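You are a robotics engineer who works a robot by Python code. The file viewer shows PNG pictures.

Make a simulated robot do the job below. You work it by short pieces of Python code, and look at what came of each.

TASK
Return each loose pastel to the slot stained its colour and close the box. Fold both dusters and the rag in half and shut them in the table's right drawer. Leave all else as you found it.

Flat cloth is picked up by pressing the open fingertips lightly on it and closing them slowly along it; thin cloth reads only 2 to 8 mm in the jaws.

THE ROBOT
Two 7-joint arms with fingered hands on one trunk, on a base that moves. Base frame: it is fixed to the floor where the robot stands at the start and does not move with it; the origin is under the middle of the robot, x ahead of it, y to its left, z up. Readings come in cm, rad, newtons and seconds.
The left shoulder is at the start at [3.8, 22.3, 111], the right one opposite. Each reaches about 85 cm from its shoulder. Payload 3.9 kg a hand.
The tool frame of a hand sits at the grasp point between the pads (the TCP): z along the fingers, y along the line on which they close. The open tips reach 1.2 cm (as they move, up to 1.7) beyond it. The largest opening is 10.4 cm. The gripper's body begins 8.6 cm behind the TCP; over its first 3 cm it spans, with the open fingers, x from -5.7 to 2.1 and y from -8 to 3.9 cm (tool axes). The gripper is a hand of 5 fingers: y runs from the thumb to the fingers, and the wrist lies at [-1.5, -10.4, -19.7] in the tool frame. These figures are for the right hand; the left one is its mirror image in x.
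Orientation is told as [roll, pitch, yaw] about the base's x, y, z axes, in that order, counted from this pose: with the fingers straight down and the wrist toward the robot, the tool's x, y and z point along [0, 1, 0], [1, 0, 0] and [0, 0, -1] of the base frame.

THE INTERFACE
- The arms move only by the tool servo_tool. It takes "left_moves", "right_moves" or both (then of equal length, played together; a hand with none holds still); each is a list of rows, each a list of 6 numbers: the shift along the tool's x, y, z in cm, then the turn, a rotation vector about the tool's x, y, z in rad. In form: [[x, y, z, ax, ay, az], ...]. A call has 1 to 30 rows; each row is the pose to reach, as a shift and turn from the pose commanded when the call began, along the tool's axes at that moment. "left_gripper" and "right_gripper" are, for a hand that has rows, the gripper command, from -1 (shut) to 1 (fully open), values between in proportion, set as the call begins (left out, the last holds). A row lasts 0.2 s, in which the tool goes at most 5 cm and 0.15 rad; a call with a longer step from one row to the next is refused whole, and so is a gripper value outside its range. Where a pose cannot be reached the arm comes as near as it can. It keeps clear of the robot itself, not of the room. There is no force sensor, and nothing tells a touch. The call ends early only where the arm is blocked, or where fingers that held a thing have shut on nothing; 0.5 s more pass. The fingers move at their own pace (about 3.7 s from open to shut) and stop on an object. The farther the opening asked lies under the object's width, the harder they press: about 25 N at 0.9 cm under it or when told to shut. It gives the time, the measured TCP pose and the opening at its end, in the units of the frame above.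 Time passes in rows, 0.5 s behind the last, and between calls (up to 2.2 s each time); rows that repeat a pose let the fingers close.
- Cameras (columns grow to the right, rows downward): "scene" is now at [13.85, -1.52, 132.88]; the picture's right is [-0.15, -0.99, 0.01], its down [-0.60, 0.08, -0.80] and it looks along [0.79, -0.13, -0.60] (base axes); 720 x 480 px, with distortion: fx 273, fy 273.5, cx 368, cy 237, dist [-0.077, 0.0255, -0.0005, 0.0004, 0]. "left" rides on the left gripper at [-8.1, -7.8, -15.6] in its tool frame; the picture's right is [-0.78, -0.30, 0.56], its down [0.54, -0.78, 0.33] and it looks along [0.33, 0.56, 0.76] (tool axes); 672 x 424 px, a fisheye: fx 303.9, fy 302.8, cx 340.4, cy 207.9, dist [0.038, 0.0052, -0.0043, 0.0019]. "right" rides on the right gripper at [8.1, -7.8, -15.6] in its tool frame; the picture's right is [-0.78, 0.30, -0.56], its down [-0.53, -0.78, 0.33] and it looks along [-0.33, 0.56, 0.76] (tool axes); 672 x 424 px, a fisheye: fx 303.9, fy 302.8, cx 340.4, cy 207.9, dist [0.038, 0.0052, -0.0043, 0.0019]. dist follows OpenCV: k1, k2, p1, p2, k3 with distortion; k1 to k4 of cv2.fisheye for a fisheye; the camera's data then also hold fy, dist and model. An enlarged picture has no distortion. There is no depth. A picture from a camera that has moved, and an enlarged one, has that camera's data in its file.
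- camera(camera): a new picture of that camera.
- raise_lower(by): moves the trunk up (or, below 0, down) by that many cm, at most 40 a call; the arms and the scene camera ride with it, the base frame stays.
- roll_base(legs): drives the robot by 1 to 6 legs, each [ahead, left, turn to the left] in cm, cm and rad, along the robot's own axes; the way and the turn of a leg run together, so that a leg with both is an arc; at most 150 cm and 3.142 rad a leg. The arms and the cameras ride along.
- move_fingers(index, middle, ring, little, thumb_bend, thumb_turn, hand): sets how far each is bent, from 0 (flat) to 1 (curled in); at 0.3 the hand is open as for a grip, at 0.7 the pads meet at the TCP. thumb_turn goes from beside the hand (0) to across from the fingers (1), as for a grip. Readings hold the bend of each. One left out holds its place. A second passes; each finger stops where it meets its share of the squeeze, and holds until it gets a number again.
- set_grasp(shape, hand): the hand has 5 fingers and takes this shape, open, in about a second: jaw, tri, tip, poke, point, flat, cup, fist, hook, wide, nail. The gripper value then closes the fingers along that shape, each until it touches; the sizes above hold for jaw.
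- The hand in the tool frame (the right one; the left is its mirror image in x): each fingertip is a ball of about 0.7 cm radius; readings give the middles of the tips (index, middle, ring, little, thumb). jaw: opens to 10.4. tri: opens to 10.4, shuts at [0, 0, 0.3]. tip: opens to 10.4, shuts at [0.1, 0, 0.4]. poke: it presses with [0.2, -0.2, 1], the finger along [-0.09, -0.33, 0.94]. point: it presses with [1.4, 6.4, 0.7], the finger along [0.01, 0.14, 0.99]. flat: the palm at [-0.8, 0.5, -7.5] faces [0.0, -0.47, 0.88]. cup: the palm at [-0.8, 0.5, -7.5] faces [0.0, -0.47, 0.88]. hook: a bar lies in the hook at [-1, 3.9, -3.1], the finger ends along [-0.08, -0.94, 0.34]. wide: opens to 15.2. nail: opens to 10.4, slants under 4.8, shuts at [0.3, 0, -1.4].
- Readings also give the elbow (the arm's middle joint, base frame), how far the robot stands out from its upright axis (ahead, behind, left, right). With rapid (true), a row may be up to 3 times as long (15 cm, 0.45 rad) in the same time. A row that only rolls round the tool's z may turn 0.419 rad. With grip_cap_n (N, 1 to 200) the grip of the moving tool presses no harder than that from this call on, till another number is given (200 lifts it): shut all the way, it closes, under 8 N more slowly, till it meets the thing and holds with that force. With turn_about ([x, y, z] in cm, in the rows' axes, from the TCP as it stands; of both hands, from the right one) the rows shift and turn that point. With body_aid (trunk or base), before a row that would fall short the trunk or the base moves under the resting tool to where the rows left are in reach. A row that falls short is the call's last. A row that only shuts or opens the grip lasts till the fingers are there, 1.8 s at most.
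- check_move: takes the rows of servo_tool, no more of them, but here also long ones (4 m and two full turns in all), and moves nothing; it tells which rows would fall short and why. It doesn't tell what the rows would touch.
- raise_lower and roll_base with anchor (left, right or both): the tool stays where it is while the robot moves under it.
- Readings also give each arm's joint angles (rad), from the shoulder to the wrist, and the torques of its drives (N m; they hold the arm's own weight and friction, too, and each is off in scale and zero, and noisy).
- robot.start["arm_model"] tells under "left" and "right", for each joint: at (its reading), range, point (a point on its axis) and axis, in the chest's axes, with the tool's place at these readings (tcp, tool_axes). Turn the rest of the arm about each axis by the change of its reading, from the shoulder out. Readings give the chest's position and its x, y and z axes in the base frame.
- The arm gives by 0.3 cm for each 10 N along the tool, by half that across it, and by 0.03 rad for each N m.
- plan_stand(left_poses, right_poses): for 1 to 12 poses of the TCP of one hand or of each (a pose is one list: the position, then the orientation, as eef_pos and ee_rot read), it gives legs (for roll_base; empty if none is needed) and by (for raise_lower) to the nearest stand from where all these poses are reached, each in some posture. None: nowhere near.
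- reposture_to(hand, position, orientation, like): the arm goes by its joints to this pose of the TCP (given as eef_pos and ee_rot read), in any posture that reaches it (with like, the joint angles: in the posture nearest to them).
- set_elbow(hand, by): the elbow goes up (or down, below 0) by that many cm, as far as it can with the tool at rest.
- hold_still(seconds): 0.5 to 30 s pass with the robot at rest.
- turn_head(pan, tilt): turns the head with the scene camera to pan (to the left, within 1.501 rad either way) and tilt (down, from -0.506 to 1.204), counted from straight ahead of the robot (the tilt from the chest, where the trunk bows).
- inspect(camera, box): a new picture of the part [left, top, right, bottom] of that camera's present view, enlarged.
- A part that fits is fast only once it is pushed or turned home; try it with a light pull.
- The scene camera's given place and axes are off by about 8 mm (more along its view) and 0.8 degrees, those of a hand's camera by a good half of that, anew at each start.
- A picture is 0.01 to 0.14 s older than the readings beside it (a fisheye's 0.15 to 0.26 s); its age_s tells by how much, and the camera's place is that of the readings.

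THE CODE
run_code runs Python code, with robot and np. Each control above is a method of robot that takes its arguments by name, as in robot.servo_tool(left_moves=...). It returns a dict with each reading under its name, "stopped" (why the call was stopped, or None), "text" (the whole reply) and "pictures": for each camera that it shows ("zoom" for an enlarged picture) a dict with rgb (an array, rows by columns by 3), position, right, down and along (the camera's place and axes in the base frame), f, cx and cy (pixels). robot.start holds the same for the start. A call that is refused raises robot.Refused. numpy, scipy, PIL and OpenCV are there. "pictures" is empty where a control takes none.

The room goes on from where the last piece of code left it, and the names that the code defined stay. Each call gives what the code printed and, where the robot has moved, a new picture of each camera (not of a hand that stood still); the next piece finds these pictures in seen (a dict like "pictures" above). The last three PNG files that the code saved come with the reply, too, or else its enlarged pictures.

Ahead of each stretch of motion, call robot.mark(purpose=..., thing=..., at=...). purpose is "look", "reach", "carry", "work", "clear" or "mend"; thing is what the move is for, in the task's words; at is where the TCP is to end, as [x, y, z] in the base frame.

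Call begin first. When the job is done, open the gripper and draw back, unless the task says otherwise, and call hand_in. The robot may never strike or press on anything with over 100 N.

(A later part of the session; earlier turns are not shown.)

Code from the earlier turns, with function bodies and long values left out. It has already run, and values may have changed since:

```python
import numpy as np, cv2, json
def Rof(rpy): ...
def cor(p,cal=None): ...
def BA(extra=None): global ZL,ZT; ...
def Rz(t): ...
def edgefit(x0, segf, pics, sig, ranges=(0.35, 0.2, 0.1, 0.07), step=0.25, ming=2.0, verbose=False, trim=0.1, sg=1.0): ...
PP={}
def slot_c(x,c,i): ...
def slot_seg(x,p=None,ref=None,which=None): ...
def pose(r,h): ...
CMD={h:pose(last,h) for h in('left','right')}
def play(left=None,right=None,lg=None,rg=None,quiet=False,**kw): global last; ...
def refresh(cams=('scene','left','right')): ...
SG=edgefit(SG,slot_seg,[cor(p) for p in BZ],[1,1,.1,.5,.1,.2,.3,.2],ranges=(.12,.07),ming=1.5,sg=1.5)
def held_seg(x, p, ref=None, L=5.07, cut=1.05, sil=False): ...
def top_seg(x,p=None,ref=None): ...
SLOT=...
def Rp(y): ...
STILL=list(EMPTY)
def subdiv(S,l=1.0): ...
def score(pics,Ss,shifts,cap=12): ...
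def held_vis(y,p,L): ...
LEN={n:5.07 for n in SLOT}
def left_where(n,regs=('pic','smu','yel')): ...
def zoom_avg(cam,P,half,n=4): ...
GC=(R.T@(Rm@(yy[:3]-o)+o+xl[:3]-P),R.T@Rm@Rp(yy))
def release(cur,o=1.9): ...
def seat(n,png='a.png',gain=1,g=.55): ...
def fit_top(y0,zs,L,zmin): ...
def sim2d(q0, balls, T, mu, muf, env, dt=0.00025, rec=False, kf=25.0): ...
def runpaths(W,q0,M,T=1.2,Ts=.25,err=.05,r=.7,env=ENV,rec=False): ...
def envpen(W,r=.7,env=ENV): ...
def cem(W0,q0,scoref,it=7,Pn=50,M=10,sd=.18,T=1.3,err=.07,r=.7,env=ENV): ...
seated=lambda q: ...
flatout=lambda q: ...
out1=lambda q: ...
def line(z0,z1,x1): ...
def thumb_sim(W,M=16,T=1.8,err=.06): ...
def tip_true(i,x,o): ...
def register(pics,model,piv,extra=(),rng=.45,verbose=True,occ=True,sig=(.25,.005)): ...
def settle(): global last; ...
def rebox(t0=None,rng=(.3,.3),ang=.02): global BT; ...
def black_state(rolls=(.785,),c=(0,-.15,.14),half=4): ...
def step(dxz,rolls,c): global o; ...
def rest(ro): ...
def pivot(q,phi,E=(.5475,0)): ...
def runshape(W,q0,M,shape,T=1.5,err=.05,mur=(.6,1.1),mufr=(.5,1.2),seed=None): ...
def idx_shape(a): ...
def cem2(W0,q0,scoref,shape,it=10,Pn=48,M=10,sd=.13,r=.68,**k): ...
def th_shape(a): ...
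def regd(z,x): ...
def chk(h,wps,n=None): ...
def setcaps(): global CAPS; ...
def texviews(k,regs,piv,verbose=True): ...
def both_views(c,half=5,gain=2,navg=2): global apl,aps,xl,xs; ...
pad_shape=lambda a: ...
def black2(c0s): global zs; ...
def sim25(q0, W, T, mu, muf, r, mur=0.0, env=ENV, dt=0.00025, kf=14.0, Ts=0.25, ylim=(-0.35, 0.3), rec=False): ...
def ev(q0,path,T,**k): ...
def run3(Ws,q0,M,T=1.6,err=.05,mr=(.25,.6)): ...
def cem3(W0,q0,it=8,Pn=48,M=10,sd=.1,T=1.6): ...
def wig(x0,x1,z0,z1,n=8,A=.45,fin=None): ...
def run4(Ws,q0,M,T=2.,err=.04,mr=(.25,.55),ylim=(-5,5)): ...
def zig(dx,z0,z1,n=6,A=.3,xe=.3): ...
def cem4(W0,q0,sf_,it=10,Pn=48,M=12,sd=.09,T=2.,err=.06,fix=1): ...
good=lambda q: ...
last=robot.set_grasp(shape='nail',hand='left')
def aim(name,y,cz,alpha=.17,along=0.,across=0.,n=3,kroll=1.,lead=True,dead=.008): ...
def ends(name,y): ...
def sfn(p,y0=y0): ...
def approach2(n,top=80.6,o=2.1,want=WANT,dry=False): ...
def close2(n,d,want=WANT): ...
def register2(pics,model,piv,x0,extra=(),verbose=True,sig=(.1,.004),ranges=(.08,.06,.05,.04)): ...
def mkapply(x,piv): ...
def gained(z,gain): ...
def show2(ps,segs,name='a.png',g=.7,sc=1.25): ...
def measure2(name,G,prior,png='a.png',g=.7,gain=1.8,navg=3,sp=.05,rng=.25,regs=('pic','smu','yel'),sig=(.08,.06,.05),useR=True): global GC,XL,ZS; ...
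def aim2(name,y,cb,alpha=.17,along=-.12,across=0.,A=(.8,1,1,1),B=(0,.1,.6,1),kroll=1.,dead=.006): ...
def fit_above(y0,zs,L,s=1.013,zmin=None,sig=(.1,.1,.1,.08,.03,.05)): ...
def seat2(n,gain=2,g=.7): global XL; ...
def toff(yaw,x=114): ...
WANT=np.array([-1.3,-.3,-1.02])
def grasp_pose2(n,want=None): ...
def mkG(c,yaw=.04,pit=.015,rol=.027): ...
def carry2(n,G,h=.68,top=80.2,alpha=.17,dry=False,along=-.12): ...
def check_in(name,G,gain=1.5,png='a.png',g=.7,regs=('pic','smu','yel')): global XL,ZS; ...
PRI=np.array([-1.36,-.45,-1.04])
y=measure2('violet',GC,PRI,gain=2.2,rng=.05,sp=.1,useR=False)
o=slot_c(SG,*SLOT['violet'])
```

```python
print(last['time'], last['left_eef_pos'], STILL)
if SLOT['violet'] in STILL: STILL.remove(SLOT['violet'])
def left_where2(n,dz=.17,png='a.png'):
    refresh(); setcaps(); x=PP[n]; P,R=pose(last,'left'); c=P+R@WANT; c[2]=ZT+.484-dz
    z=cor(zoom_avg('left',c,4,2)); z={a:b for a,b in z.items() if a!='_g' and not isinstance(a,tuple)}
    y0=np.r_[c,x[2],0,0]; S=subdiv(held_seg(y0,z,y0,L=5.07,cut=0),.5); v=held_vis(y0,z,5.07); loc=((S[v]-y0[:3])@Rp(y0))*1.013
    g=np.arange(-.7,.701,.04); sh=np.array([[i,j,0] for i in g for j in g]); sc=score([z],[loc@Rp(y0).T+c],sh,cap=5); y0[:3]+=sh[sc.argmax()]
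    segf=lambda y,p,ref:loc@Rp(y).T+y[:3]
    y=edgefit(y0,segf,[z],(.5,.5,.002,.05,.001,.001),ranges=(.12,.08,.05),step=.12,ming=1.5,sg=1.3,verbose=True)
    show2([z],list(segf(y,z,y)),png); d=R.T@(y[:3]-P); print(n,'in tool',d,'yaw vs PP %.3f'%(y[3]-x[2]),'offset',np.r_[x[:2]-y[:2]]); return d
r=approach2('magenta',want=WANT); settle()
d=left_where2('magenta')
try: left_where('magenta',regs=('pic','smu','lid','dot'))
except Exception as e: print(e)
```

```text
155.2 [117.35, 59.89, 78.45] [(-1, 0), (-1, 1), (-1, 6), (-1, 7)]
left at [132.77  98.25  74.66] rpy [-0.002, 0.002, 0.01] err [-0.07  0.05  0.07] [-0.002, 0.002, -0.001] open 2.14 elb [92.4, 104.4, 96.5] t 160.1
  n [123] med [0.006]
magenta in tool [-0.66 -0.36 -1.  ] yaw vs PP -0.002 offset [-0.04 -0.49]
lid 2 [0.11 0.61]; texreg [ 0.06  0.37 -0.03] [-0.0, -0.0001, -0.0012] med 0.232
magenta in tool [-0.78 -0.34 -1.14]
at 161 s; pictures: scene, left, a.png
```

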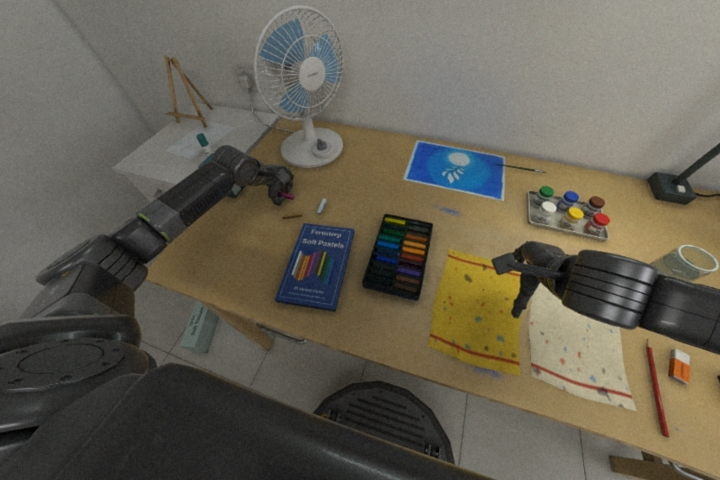

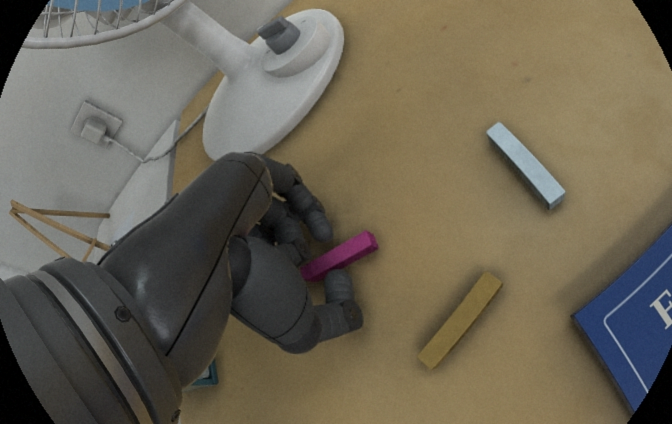

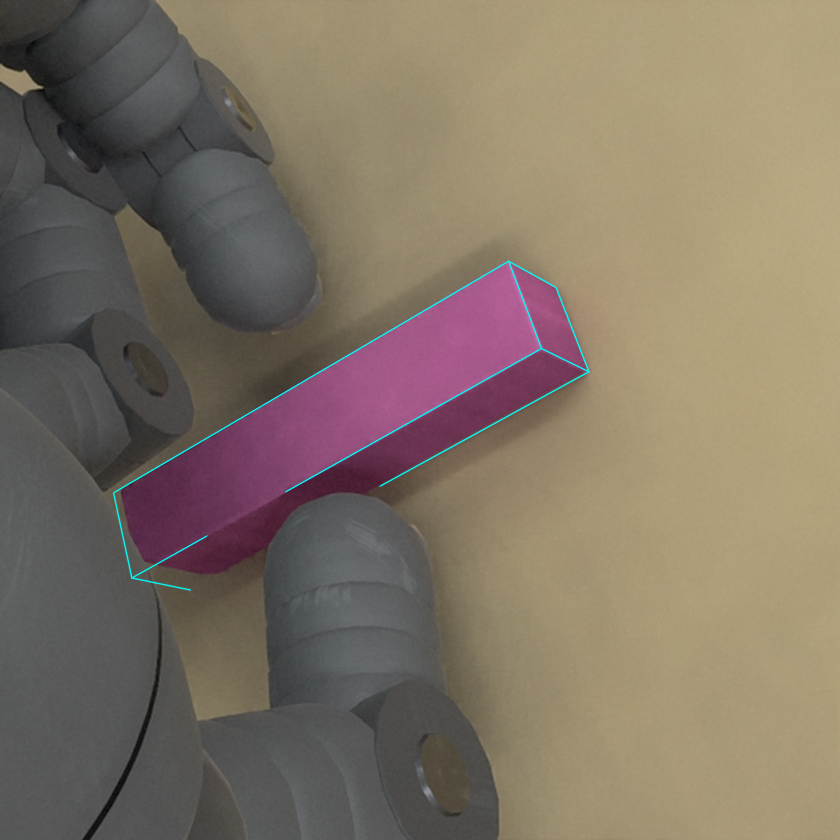

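```python
def see_flat(n,off=(0,.45),dz=.17,k='left'):
    x=PP[n]; c=np.array([x[0]+off[0],x[1]+off[1],ZT+.484-dz])
    z=cor(zoom_avg(k,c,3.8,2)); z={a:b for a,b in z.items() if a!='_g' and not isinstance(a,tuple)}
    y0=np.r_[c,x[2],0,0]; S=subdiv(held_seg(y0,z,y0,L=5.05,cut=0),.5); loc=((S-y0[:3])@Rp(y0))*1.013
    g=np.arange(-.7,.701,.04); sh=np.array([[i,j,0] for i in g for j in g]); sc=score([z],[loc@Rp(y0).T+c],sh,cap=5); y0[:3]+=sh[sc.argmax()]
    segf=lambda y,p,ref:loc@Rp(y).T+y[:3]
    y=edgefit(y0,segf,[z],(.5,.5,.002,.05,.001,.001),ranges=(.12,.08,.05),step=.12,ming=1.5,sg=1.3,verbose=True)
    print(n,'told-frame',y[:4],'vs map',y[:2]-x[:2],round(y[3]-x[2],3)); return y,z,list(segf(y,z,y))
yw_,z1,s1=see_flat('white'); yo_,z2,s2=see_flat('ochre'); show2([z1,z2],s1+s2,'b.png',sc=1)
P,R=CMD['left']; e=np.array([d[0]-WANT[0],0,0]); play(left=[(P+R@e,R)])
op=close2('magenta',WANT,WANT); LEN['magenta']=5.0
PRI=np.array([-1.33,-.44,-1.0]); G=mkG(PRI,yaw=.042,pit=0,rol=.03)
assert .35<op<1.1
t=carry2('magenta',G,dry=True,alpha=.2,h=.72); print(t); assert 'every row' in t
carry2('magenta',G,alpha=.2,h=.72); settle()
y=measure2('magenta',G,PRI,gain=2,sig=(.2,.06,.06))
```

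```text
n [165] med [0.004]
white told-frame [131.39  85.94  75.68   0.07] vs map [0.09 0.32] -0.004
  n [151] med [0.004]
ochre told-frame [126.2   92.48  75.68   2.02] vs map [0.06 0.4 ] -0.0
left at [132.73  98.88  74.72] rpy [-0.002, 0.0, 0.01] err [-0.1   0.04  0.13] [-0.002, -0.0, -0.001] open 2.14 elb [92.3, 104.5, 96.6] t 161.2
left at [132.72  98.87  74.71] rpy [-0.002, 0.0, 0.01] err [-0.11  0.03  0.12] [-0.002, -0.0, -0.001] open 0.65 elb [92.2, 104.5, 96.6] t 162.8
[[-0.38, 0.91, -1.38], [-0.36, -1.26, -1.64]]
[119.42  59.94  77.13] [ 0.2  -0.04  0.05] 26
every row is in reach
left fingertips at the last pose, as now bent (base frame): [[120.2, 59.3, 78.5], [118.9, 59.7, 82.4], [118.4, 61.2, 83.4], [118.2, 62.1, 84.2], [118.1, 59.3, 78.6]]
left at [119.32  59.89  77.19] rpy [0.199, -0.037, 0.045] err [-0.1  -0.05  0.06] [0.0, 0.001, -0.0] open 0.61 elb [101.4, 85.19, 87.5] t 169.1
[[-0.38, 0.91, -1.38], [-0.31, -1.2, -1.48]]
tex [-0.16 -0.25 -0.21] box [-0.19 -0.24 -0.24] [-0.001, 0.0, -0.001]
  n [93] med [0.001]
  n [98] med [0.002]
size-only in hand [-1.41 -0.54 -1.16] slide per axis [0.19 0.23 0.2 ] used 0.204
magenta vs slot: across 0.011 along -0.132 bottom above foam 0.717 yaw -0.0128 pitch -0.197 roll 0.005
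in hand [-1.32 -0.45 -0.99] [0.998, 0.056, 0.007] [0.056, -0.998, -0.032]
   right bottom edge [-0.02 -2.49  0.24]   left bottom edge [0.04 2.41 1.21]
at 170 s; pictures: scene, left, b.png, a.png
```

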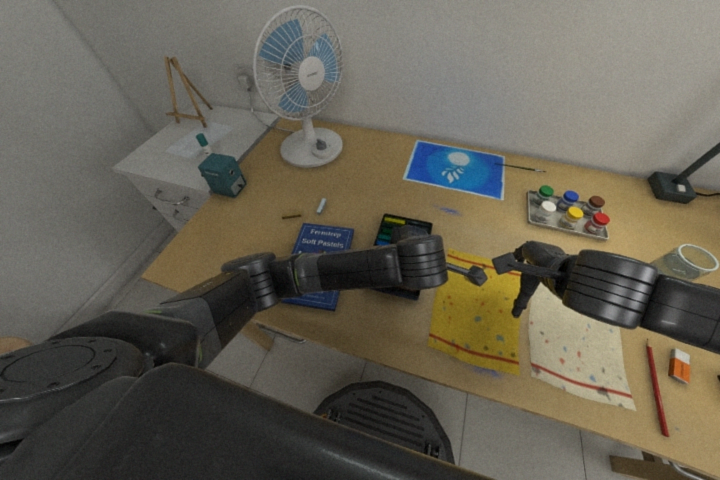

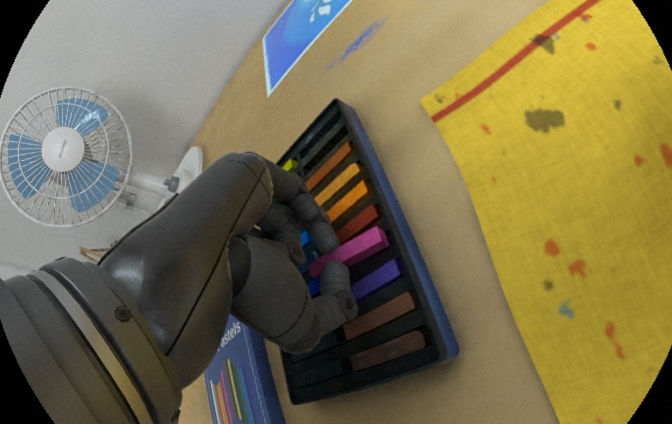

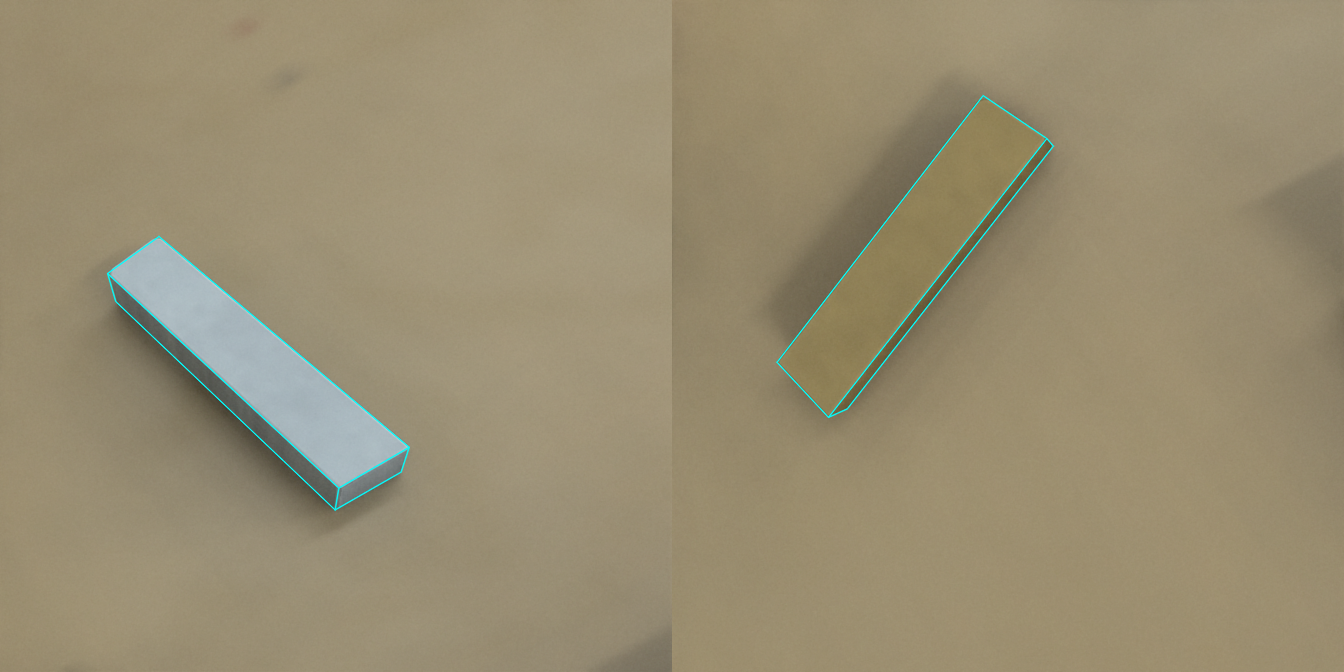

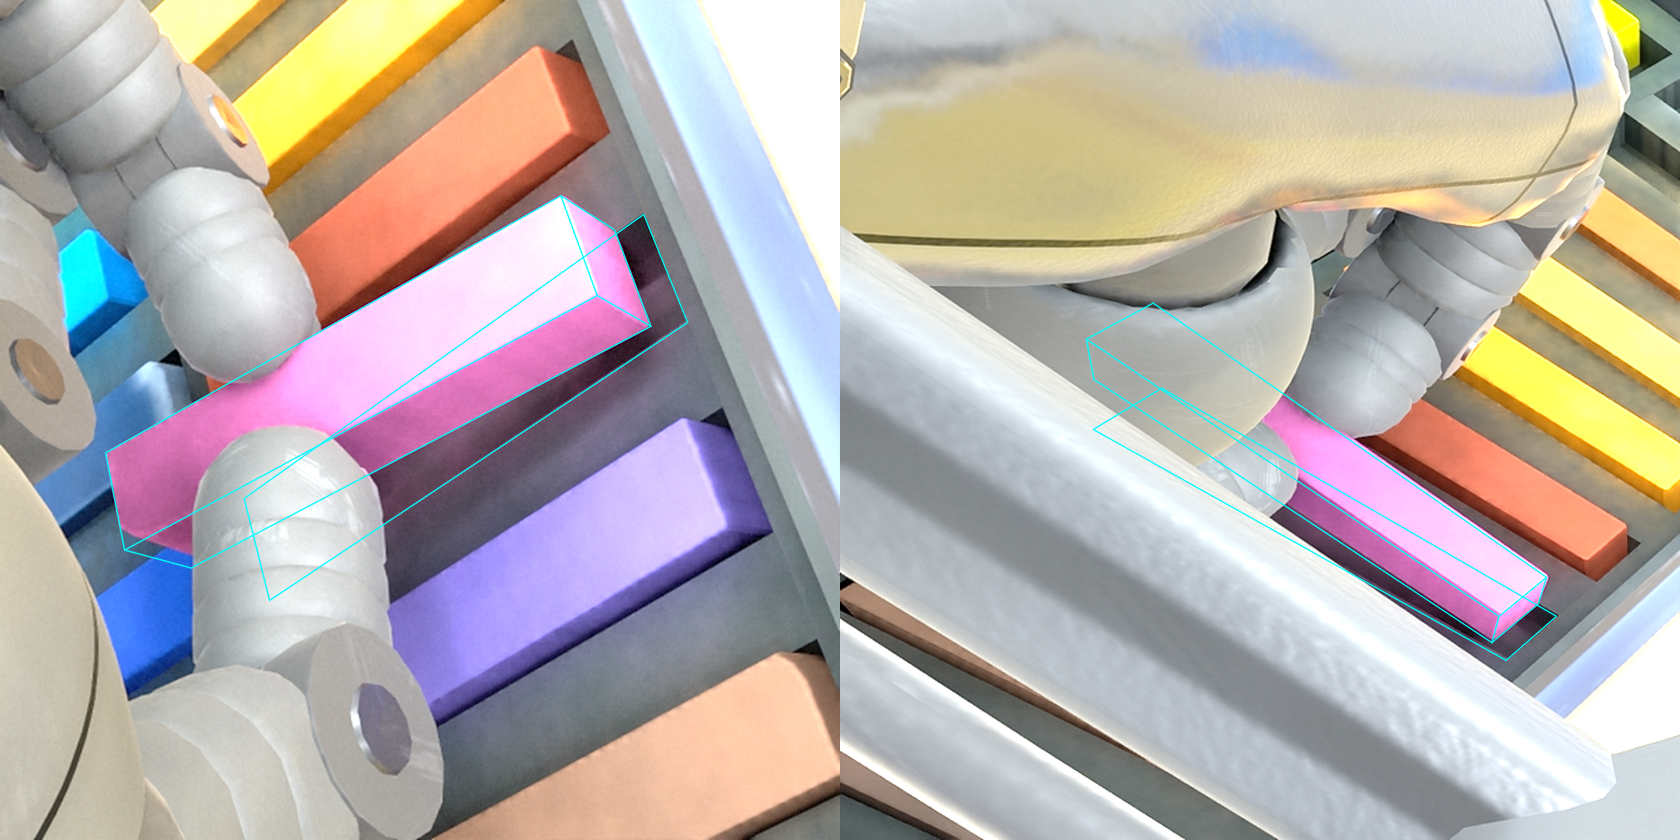

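```python
aim2('magenta',y,0.01,alpha=.2,along=-.12,across=.005,A=(1,1,1),B=(.15,.65,1),dead=.008); settle()
y2=check_in('magenta',GC,gain=2)
```

```text
left at [119.3   59.93  76.45] rpy [0.204, -0.044, 0.054] err [-0.1  -0.02  0.02] [0.002, -0.001, -0.003] open 0.61 elb [101.1, 85.1, 87.3] t 170.5
tex [-0.17 -0.24 -0.22] box [-0.19 -0.2  -0.31]
  n [79] med [0.002]
pred across -0.033 along -0.169 bottom 0.088 yaw -0.000 pitch -0.197 roll 0.006
fit across -0.058 along -0.177 bottom 0.072 yaw -0.001 pitch -0.204 roll 0.006
   right bottom edge [-0.06 -2.53 -0.42]   left bottom edge [-0.06  2.37  0.59]
0 [1.12 0.57 1.07]; 4 [-0.99  0.53  1.09];
at 171 s; pictures: scene, left, a.png
```

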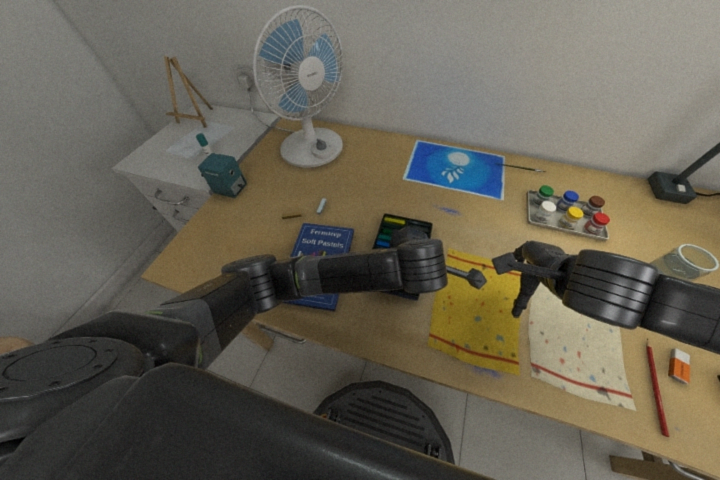

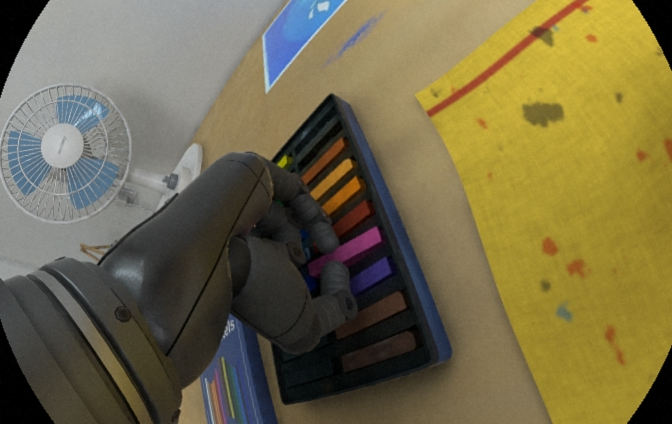

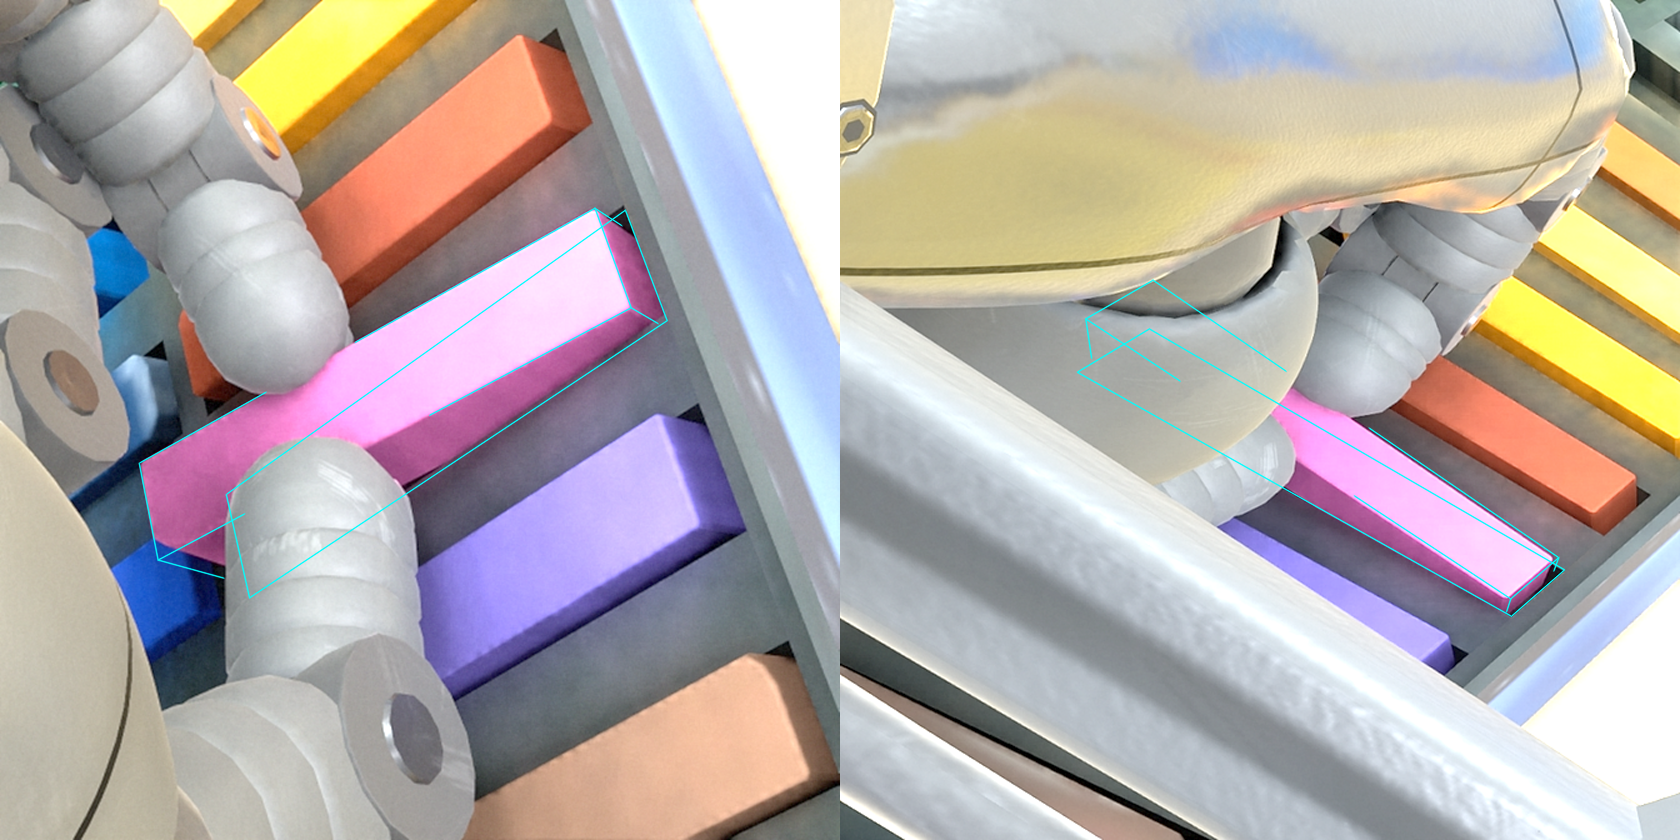

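```python
release('magenta',1.45)
refresh(); o=slot_c(SG,*SLOT['magenta'])
show2([gained(cor(zoom_avg(k,o,4,2)),2) for k in('left','right')],[])
OFFS={'white':np.array([.08,-.70,.18]),'ochre':np.array([-.2,-.33,.18])}
def grasp_pose2(n,want=None):
    want=WANT if want is None else want
    x=PP[n]; yw=(x[2]-np.pi/2+.04+np.pi/2+.2)%np.pi-np.pi/2-.2; R=Rof([0,0,yw])
    c=np.array([x[0],x[1],ZT+.4775]); return c-R@want-OFFS[n]-np.array([-.07,.05,.07]),R
print(approach2('white',want=WANT,dry=True))
```

```text
left at [119.35  59.91  78.49] rpy [0.202, -0.044, 0.054] err [-0.05 -0.04  0.06] [0.0, -0.001, -0.003] open 1.5 elb [102.0, 85.0, 88.0] t 173.0
[132.61  86.11  74.58] 22
every row is in reach
left fingertips at the last pose, as now bent (base frame): [[132.4, 84.6, 76.0], [133.3, 86.6, 79.5], [134.9, 87.1, 80.3], [136.0, 87.3, 80.9], [132.2, 87.6, 76.2]]
at 173 s; pictures: scene, left, a.png
```

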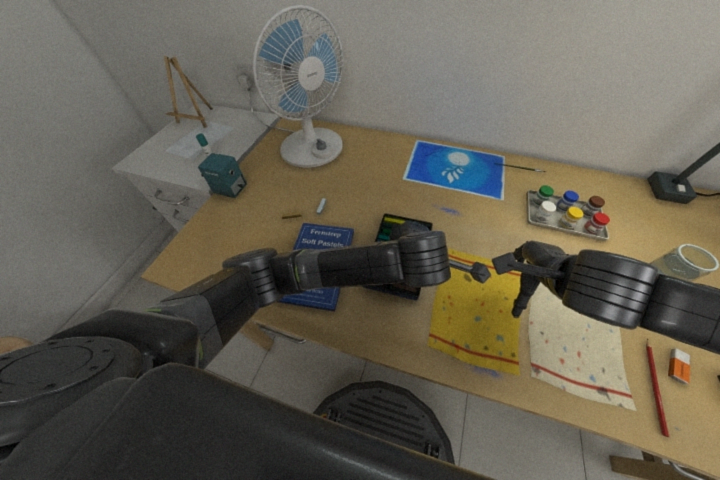

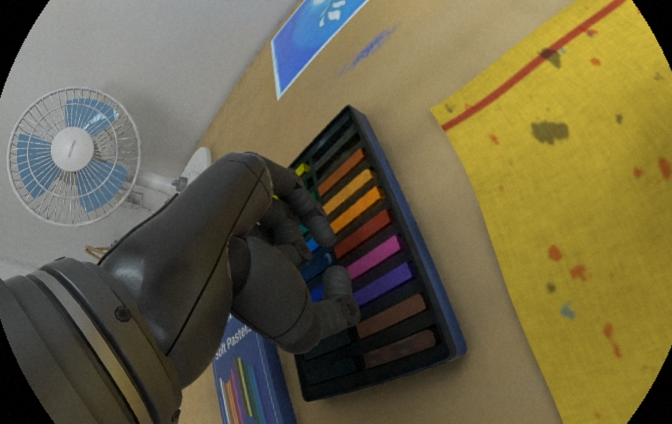

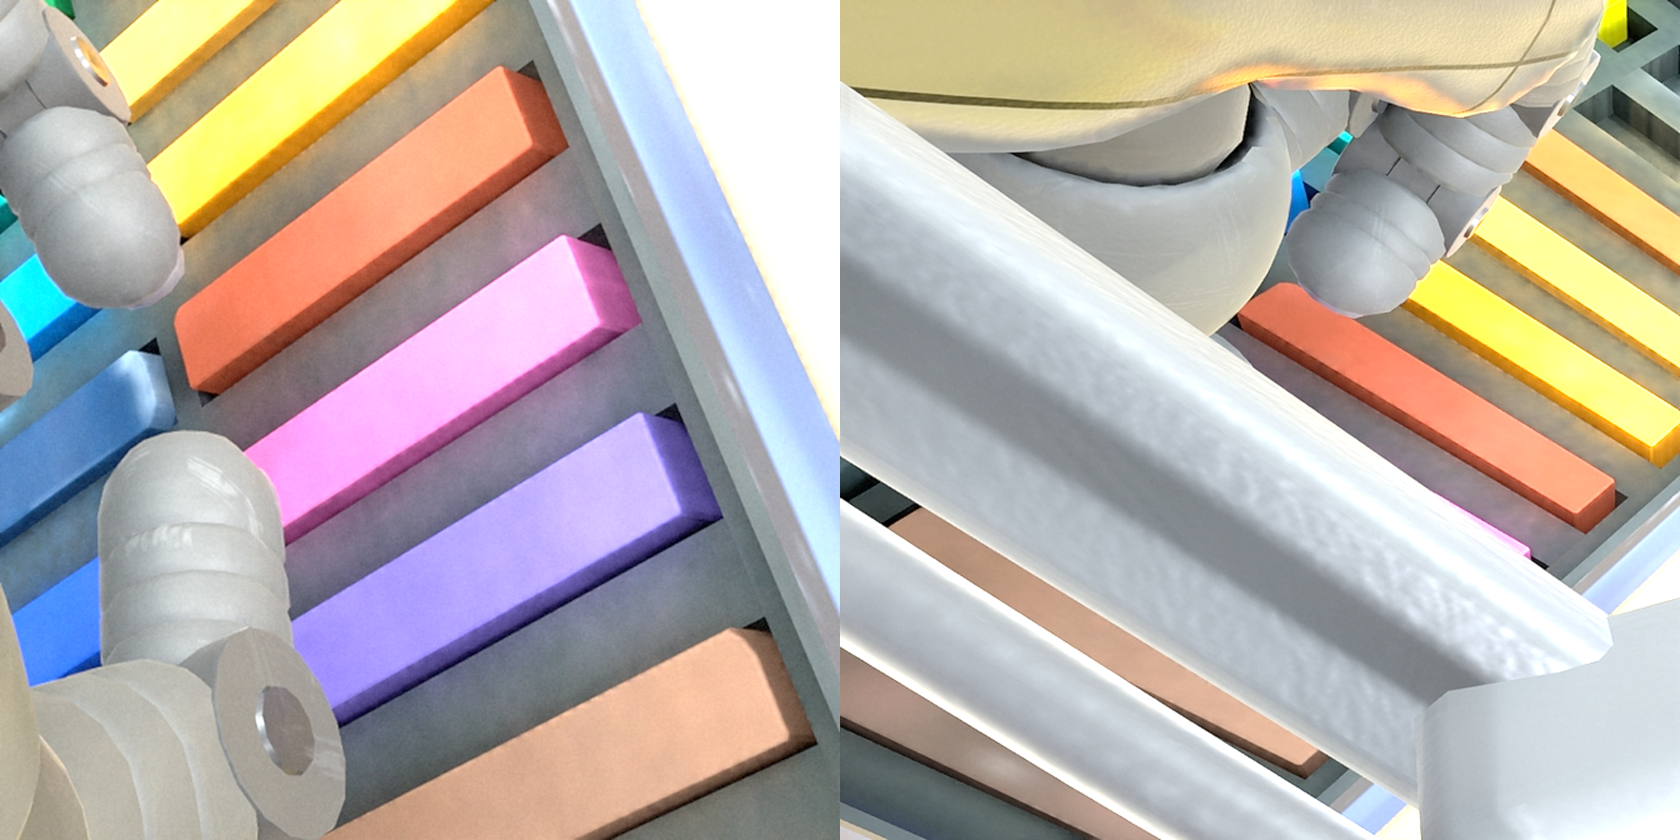

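```python
STILL.remove(SLOT['magenta'])
r=approach2('white',want=WANT,o=2.3); settle()
LEN['white']=5.05
d=left_where2('white'); print(last['left_fingertips'][::4])
```

```text
left at [132.55  86.12  74.71] rpy [0.0, -0.002, -1.457] err [-0.06  0.01  0.13] [-0.002, -0.0, 0.004] open 2.24 elb [102.5, 97.1, 97.4] t 178.4
  n [142] med [0.005]
white in tool [-1.3  -0.26 -0.99] yaw vs PP -0.002 offset [ 0.06 -0.61]
[[-0.3, 1.9, -1.35], [-0.25, -1.84, -1.54]]
at 179 s; pictures: scene, left, a.png
```

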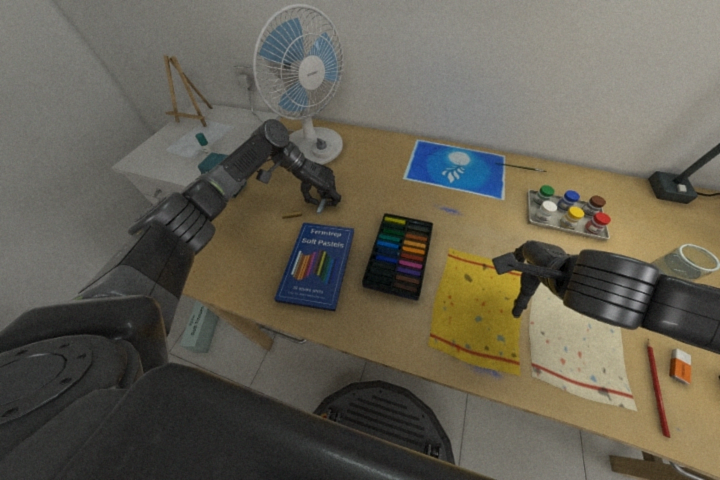

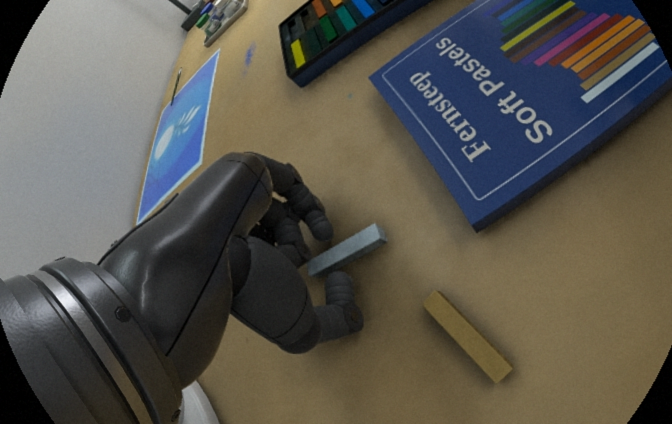

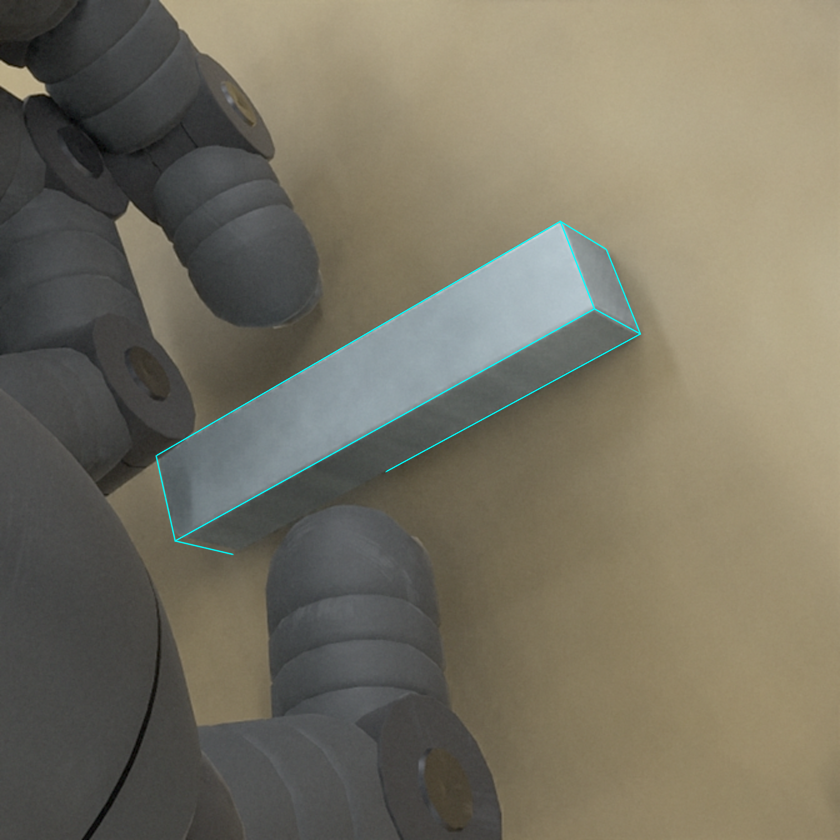

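```python
op=close2('white',d,WANT)
PRI=np.array([d[0],-.44,d[2]]); G=mkG(PRI,yaw=.045,pit=0,rol=.03)
assert .35<op<1.1
t=carry2('white',G,dry=True,alpha=.24,h=.82,along=-.15); print(t); assert 'every row' in t
carry2('white',G,alpha=.24,h=.82,along=-.15); settle()
y=measure2('white',G,PRI,gain=1.5,sig=(.1,.06,.06))
```

```text
left at [132.54  86.11  74.69] rpy [0.0, -0.002, -1.457] err [-0.07  0.    0.11] [-0.002, -0.0, 0.004] open 0.37 elb [102.5, 97.1, 97.4] t 180.5
[[-0.38, 0.79, -1.26], [-0.33, -1.3, -1.54]]
[131.26  60.01  77.29] [ 0.24 -0.04  0.05] 27
every row is in reach
left fingertips at the last pose, as now bent (base frame): [[132.0, 59.4, 78.6], [130.6, 59.5, 82.6], [130.2, 61.0, 83.8], [130.0, 61.9, 84.5], [129.9, 59.3, 78.7]]
left at [131.22  60.02  77.42] rpy [0.237, -0.04, 0.042] err [-0.04  0.01  0.13] [-0.002, -0.0, -0.005] open 0.37 elb [106.1, 83.0, 92.2] t 186.9
[[-0.38, 0.79, -1.26], [-0.33, -1.3, -1.54]]
tex [ 0.05 -0.23 -0.24] box [-0.03 -0.29 -0.18] [-0.005, 0.003, 0.002]
  n [93] med [0.003]
  n [93] med [0.003]
size-only in hand [-1.43 -0.61 -1.23] slide per axis [0.33 0.42 0.29] used 0.317
white vs slot: across 0.055 along -0.095 bottom above foam 0.845 yaw 0.0165 pitch -0.257 roll -0.014
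in hand [-1.3  -0.48 -0.97] [1.0, 0.024, -0.014] [0.024, -0.999, -0.025]
   right bottom edge [ 0.1  -2.42  0.22]   left bottom edge [0.02 2.47 1.5 ]
at 187 s; pictures: scene, left, a.png
```

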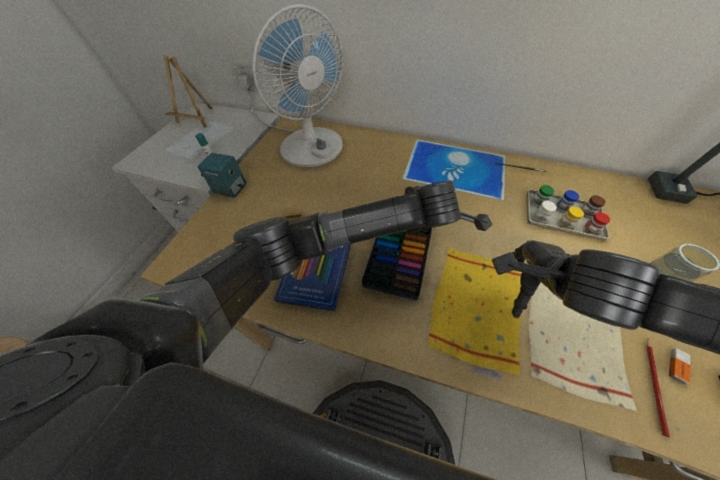

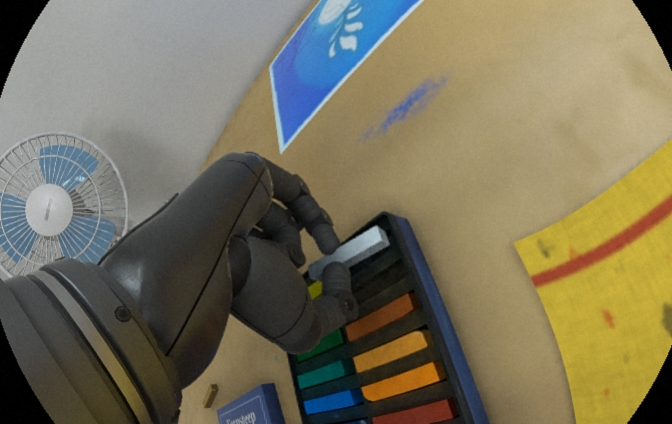

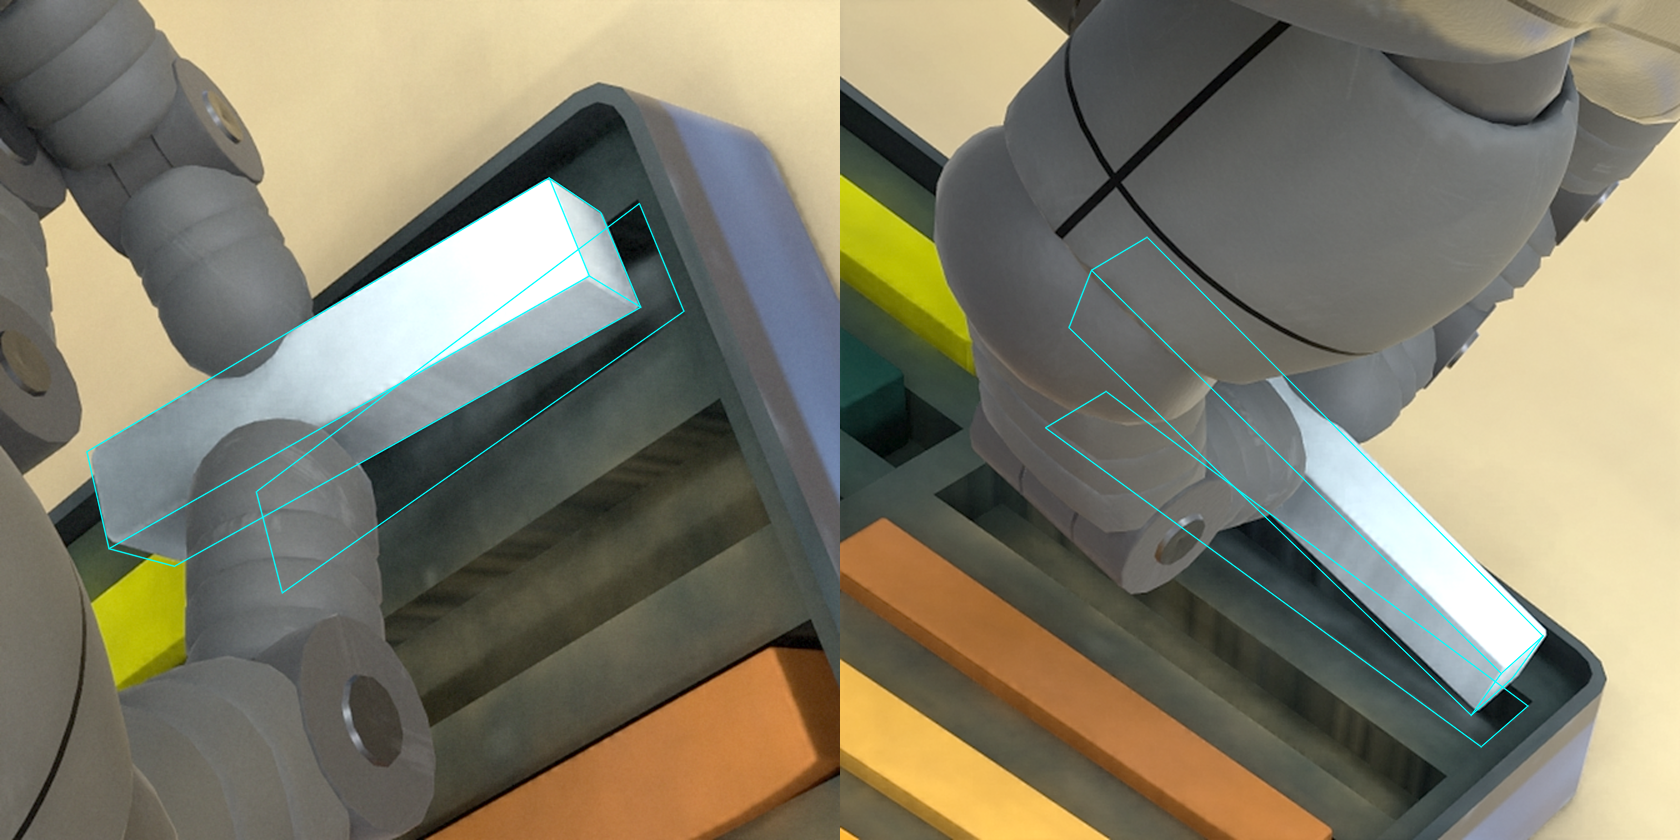

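```python
o=slot_c(SG,*SLOT['white']); ax=Rp(y)[:,0]; ex=[(y[:3]-2.3*ax,y[:3]+2.3*ax,.85)]
z=zoom_avg('left',o+[-1,-1,0],3.2,6); zr=zoom_avg('right',o+[-1,-.5,0],3.6,6)
_,xt,_=texviews('left',('pic','smu','yel'),o)
mod=np.array(slot_seg(SG,which=STILL))
ap,x=register2([z],mod,o,xt,ex,sig=(.04,.001)); apr,xr=register2([zr],mod,o,[-.03,-.01,.02,-.002,.003,.003],ex,sig=(.05,.001))
show2([gained(ap(z),3),gained(apr(zr),3)],list(mod),g=.8)
```

```text
pic 27 [-0.48 -0.33]; smu 5 [-0.23 -0.27]; yel 3 [ 0.01 -0.26]; texreg [ 0.05 -0.23 -0.23] [-0.0009, 0.0004, -0.001] med 0.013
  n [36] med [0.014]
left reg [ 0.03 -0.23 -0.26] [-0.0008, 0.0006, -0.001]
  n [29] med [0.006]
right reg [-0.04 -0.01  0.02] [-0.0014, 0.0031, 0.0025]
at 187 s; pictures: a.png
```

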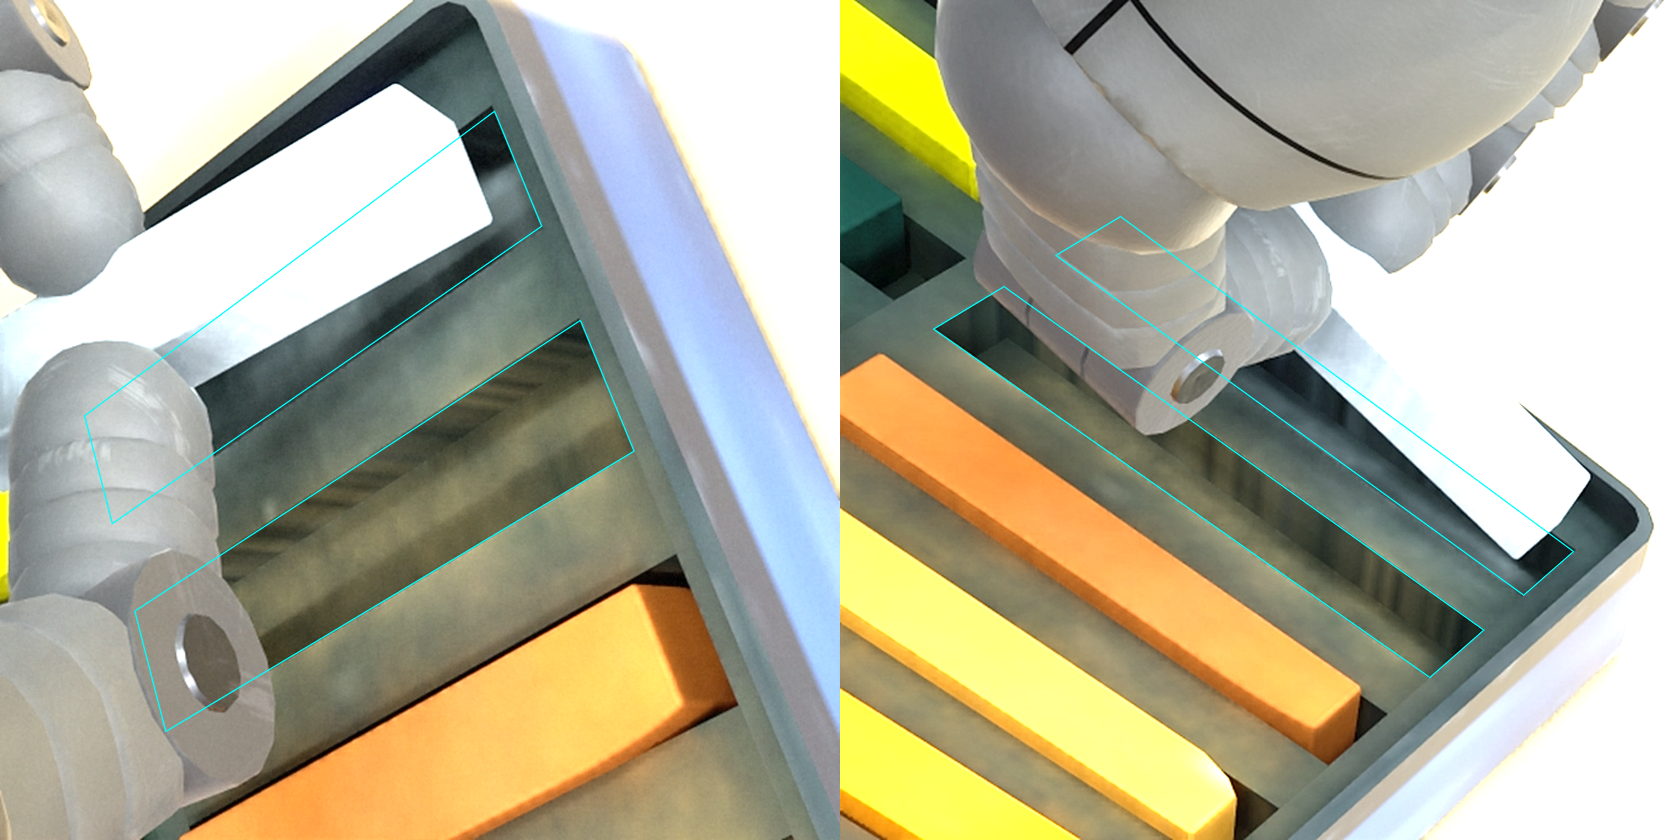

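```python
def stereo(name,y0,aps,gain=1.1,s0=1.013):
    L=LEN[name]; zs=[gained(a(zoom_avg(k,y0[:3],3.4,3)),gain) for k,a in zip(('left','right'),aps)]; loc={}
    for p in zs:
        S=subdiv(held_seg(y0,p,y0,L=L,cut=0),.5); v=held_vis(y0,p,L)&(S[:,:,2].min(1)>SG[3]+.03); loc[id(p)]=((S[v]-y0[:3])@Rp(y0))
    segf=lambda y,p,ref:(loc[id(p)]*[y[6],y[7],y[7]])@Rp(y[:6]).T+y[:3]
    y=edgefit(np.r_[y0,s0,s0],segf,zs,(.3,.3,.3,.08,.08,.05,.02,.01),ranges=(.14,.1,.06,.05),step=.12,ming=1.5,sg=1.3,verbose=True)
    show2(zs,lambda p:list(segf(y,p,y))+slot_seg(SG,which=[SLOT[name]]))
    o=slot_c(SG,*SLOT[name]); d=Rz(SG[2]).T@(y[:3]-o); print('across %.3f along %.3f bottom %.3f yaw %.3f pitch %.3f roll %.3f'%(d[0],d[1],d[2]-.4775,(y[3]-SG[2])%np.pi-np.pi/2,y[4],y[5]),y[6:].round(3).tolist()); ends(name,y[:6]); return y[:6]
ys=stereo('white',y,(ap,apr))
P,R=pose(last,'left'); print(R.T@(ys[:3]+x[:3]-P))
```

```text
n [101, 80] med [0.005, 0.005]
across 0.062 along -0.117 bottom 0.844 yaw 0.007 pitch -0.238 roll -0.011 [1.013, 1.011]
   right bottom edge [ 0.08 -2.46  0.26]   left bottom edge [0.05 2.45 1.45]
[-1.3  -0.43 -0.88]
at 187 s; pictures: a.png
```

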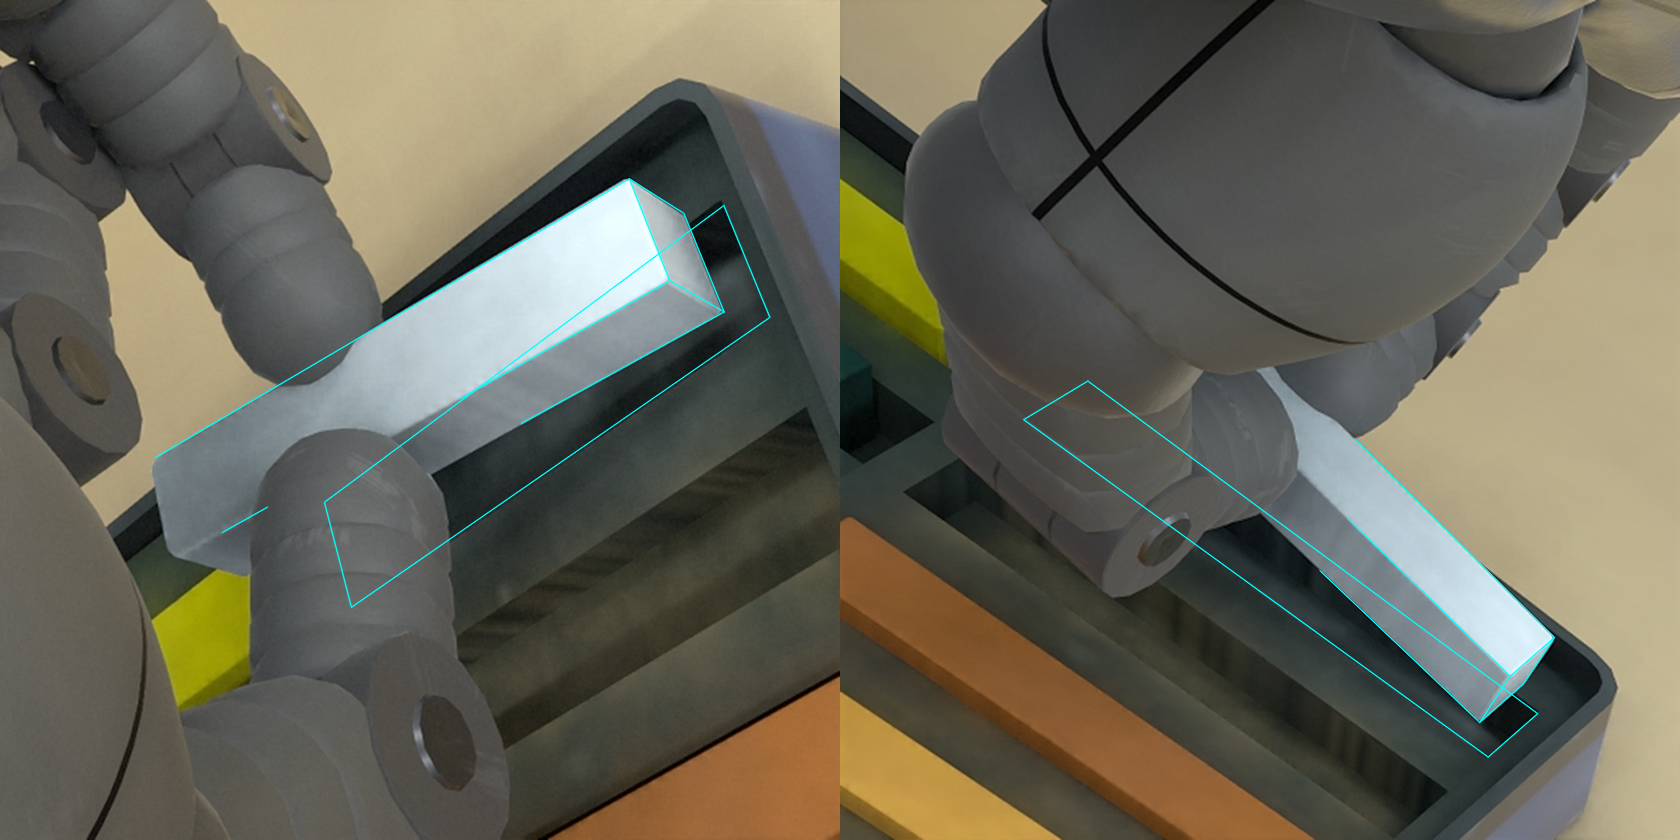

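```python
ym=(ys+y)/2
aim2('white',ym,0.13,alpha=.25,along=-.14,across=.01,A=(1,1,1),B=(.1,.6,1),dead=.008,kroll=.6); settle()
y2=check_in('white',GC,gain=1.3)
```

```text
left at [131.21  60.01  76.69] rpy [0.237, -0.04, 0.042] err [-0.    0.03  0.11] [-0.004, -0.008, 0.005] open 0.37 elb [105.9, 83.0, 91.9] t 188.5
tex [ 0.04 -0.23 -0.24] box [ 0.03 -0.22 -0.28]
  n [61] med [0.001]
pred across -0.047 along -0.170 bottom 0.186 yaw 0.021 pitch -0.250 roll -0.007
fit across -0.047 along -0.207 bottom 0.168 yaw 0.006 pitch -0.225 roll -0.008
   right bottom edge [-0.03 -2.56 -0.38]   left bottom edge [-0.06  2.36  0.74]
0 [1.03 0.54 1.08]; 4 [-1.07  0.45  1.28];
at 189 s; pictures: scene, left, a.png
```

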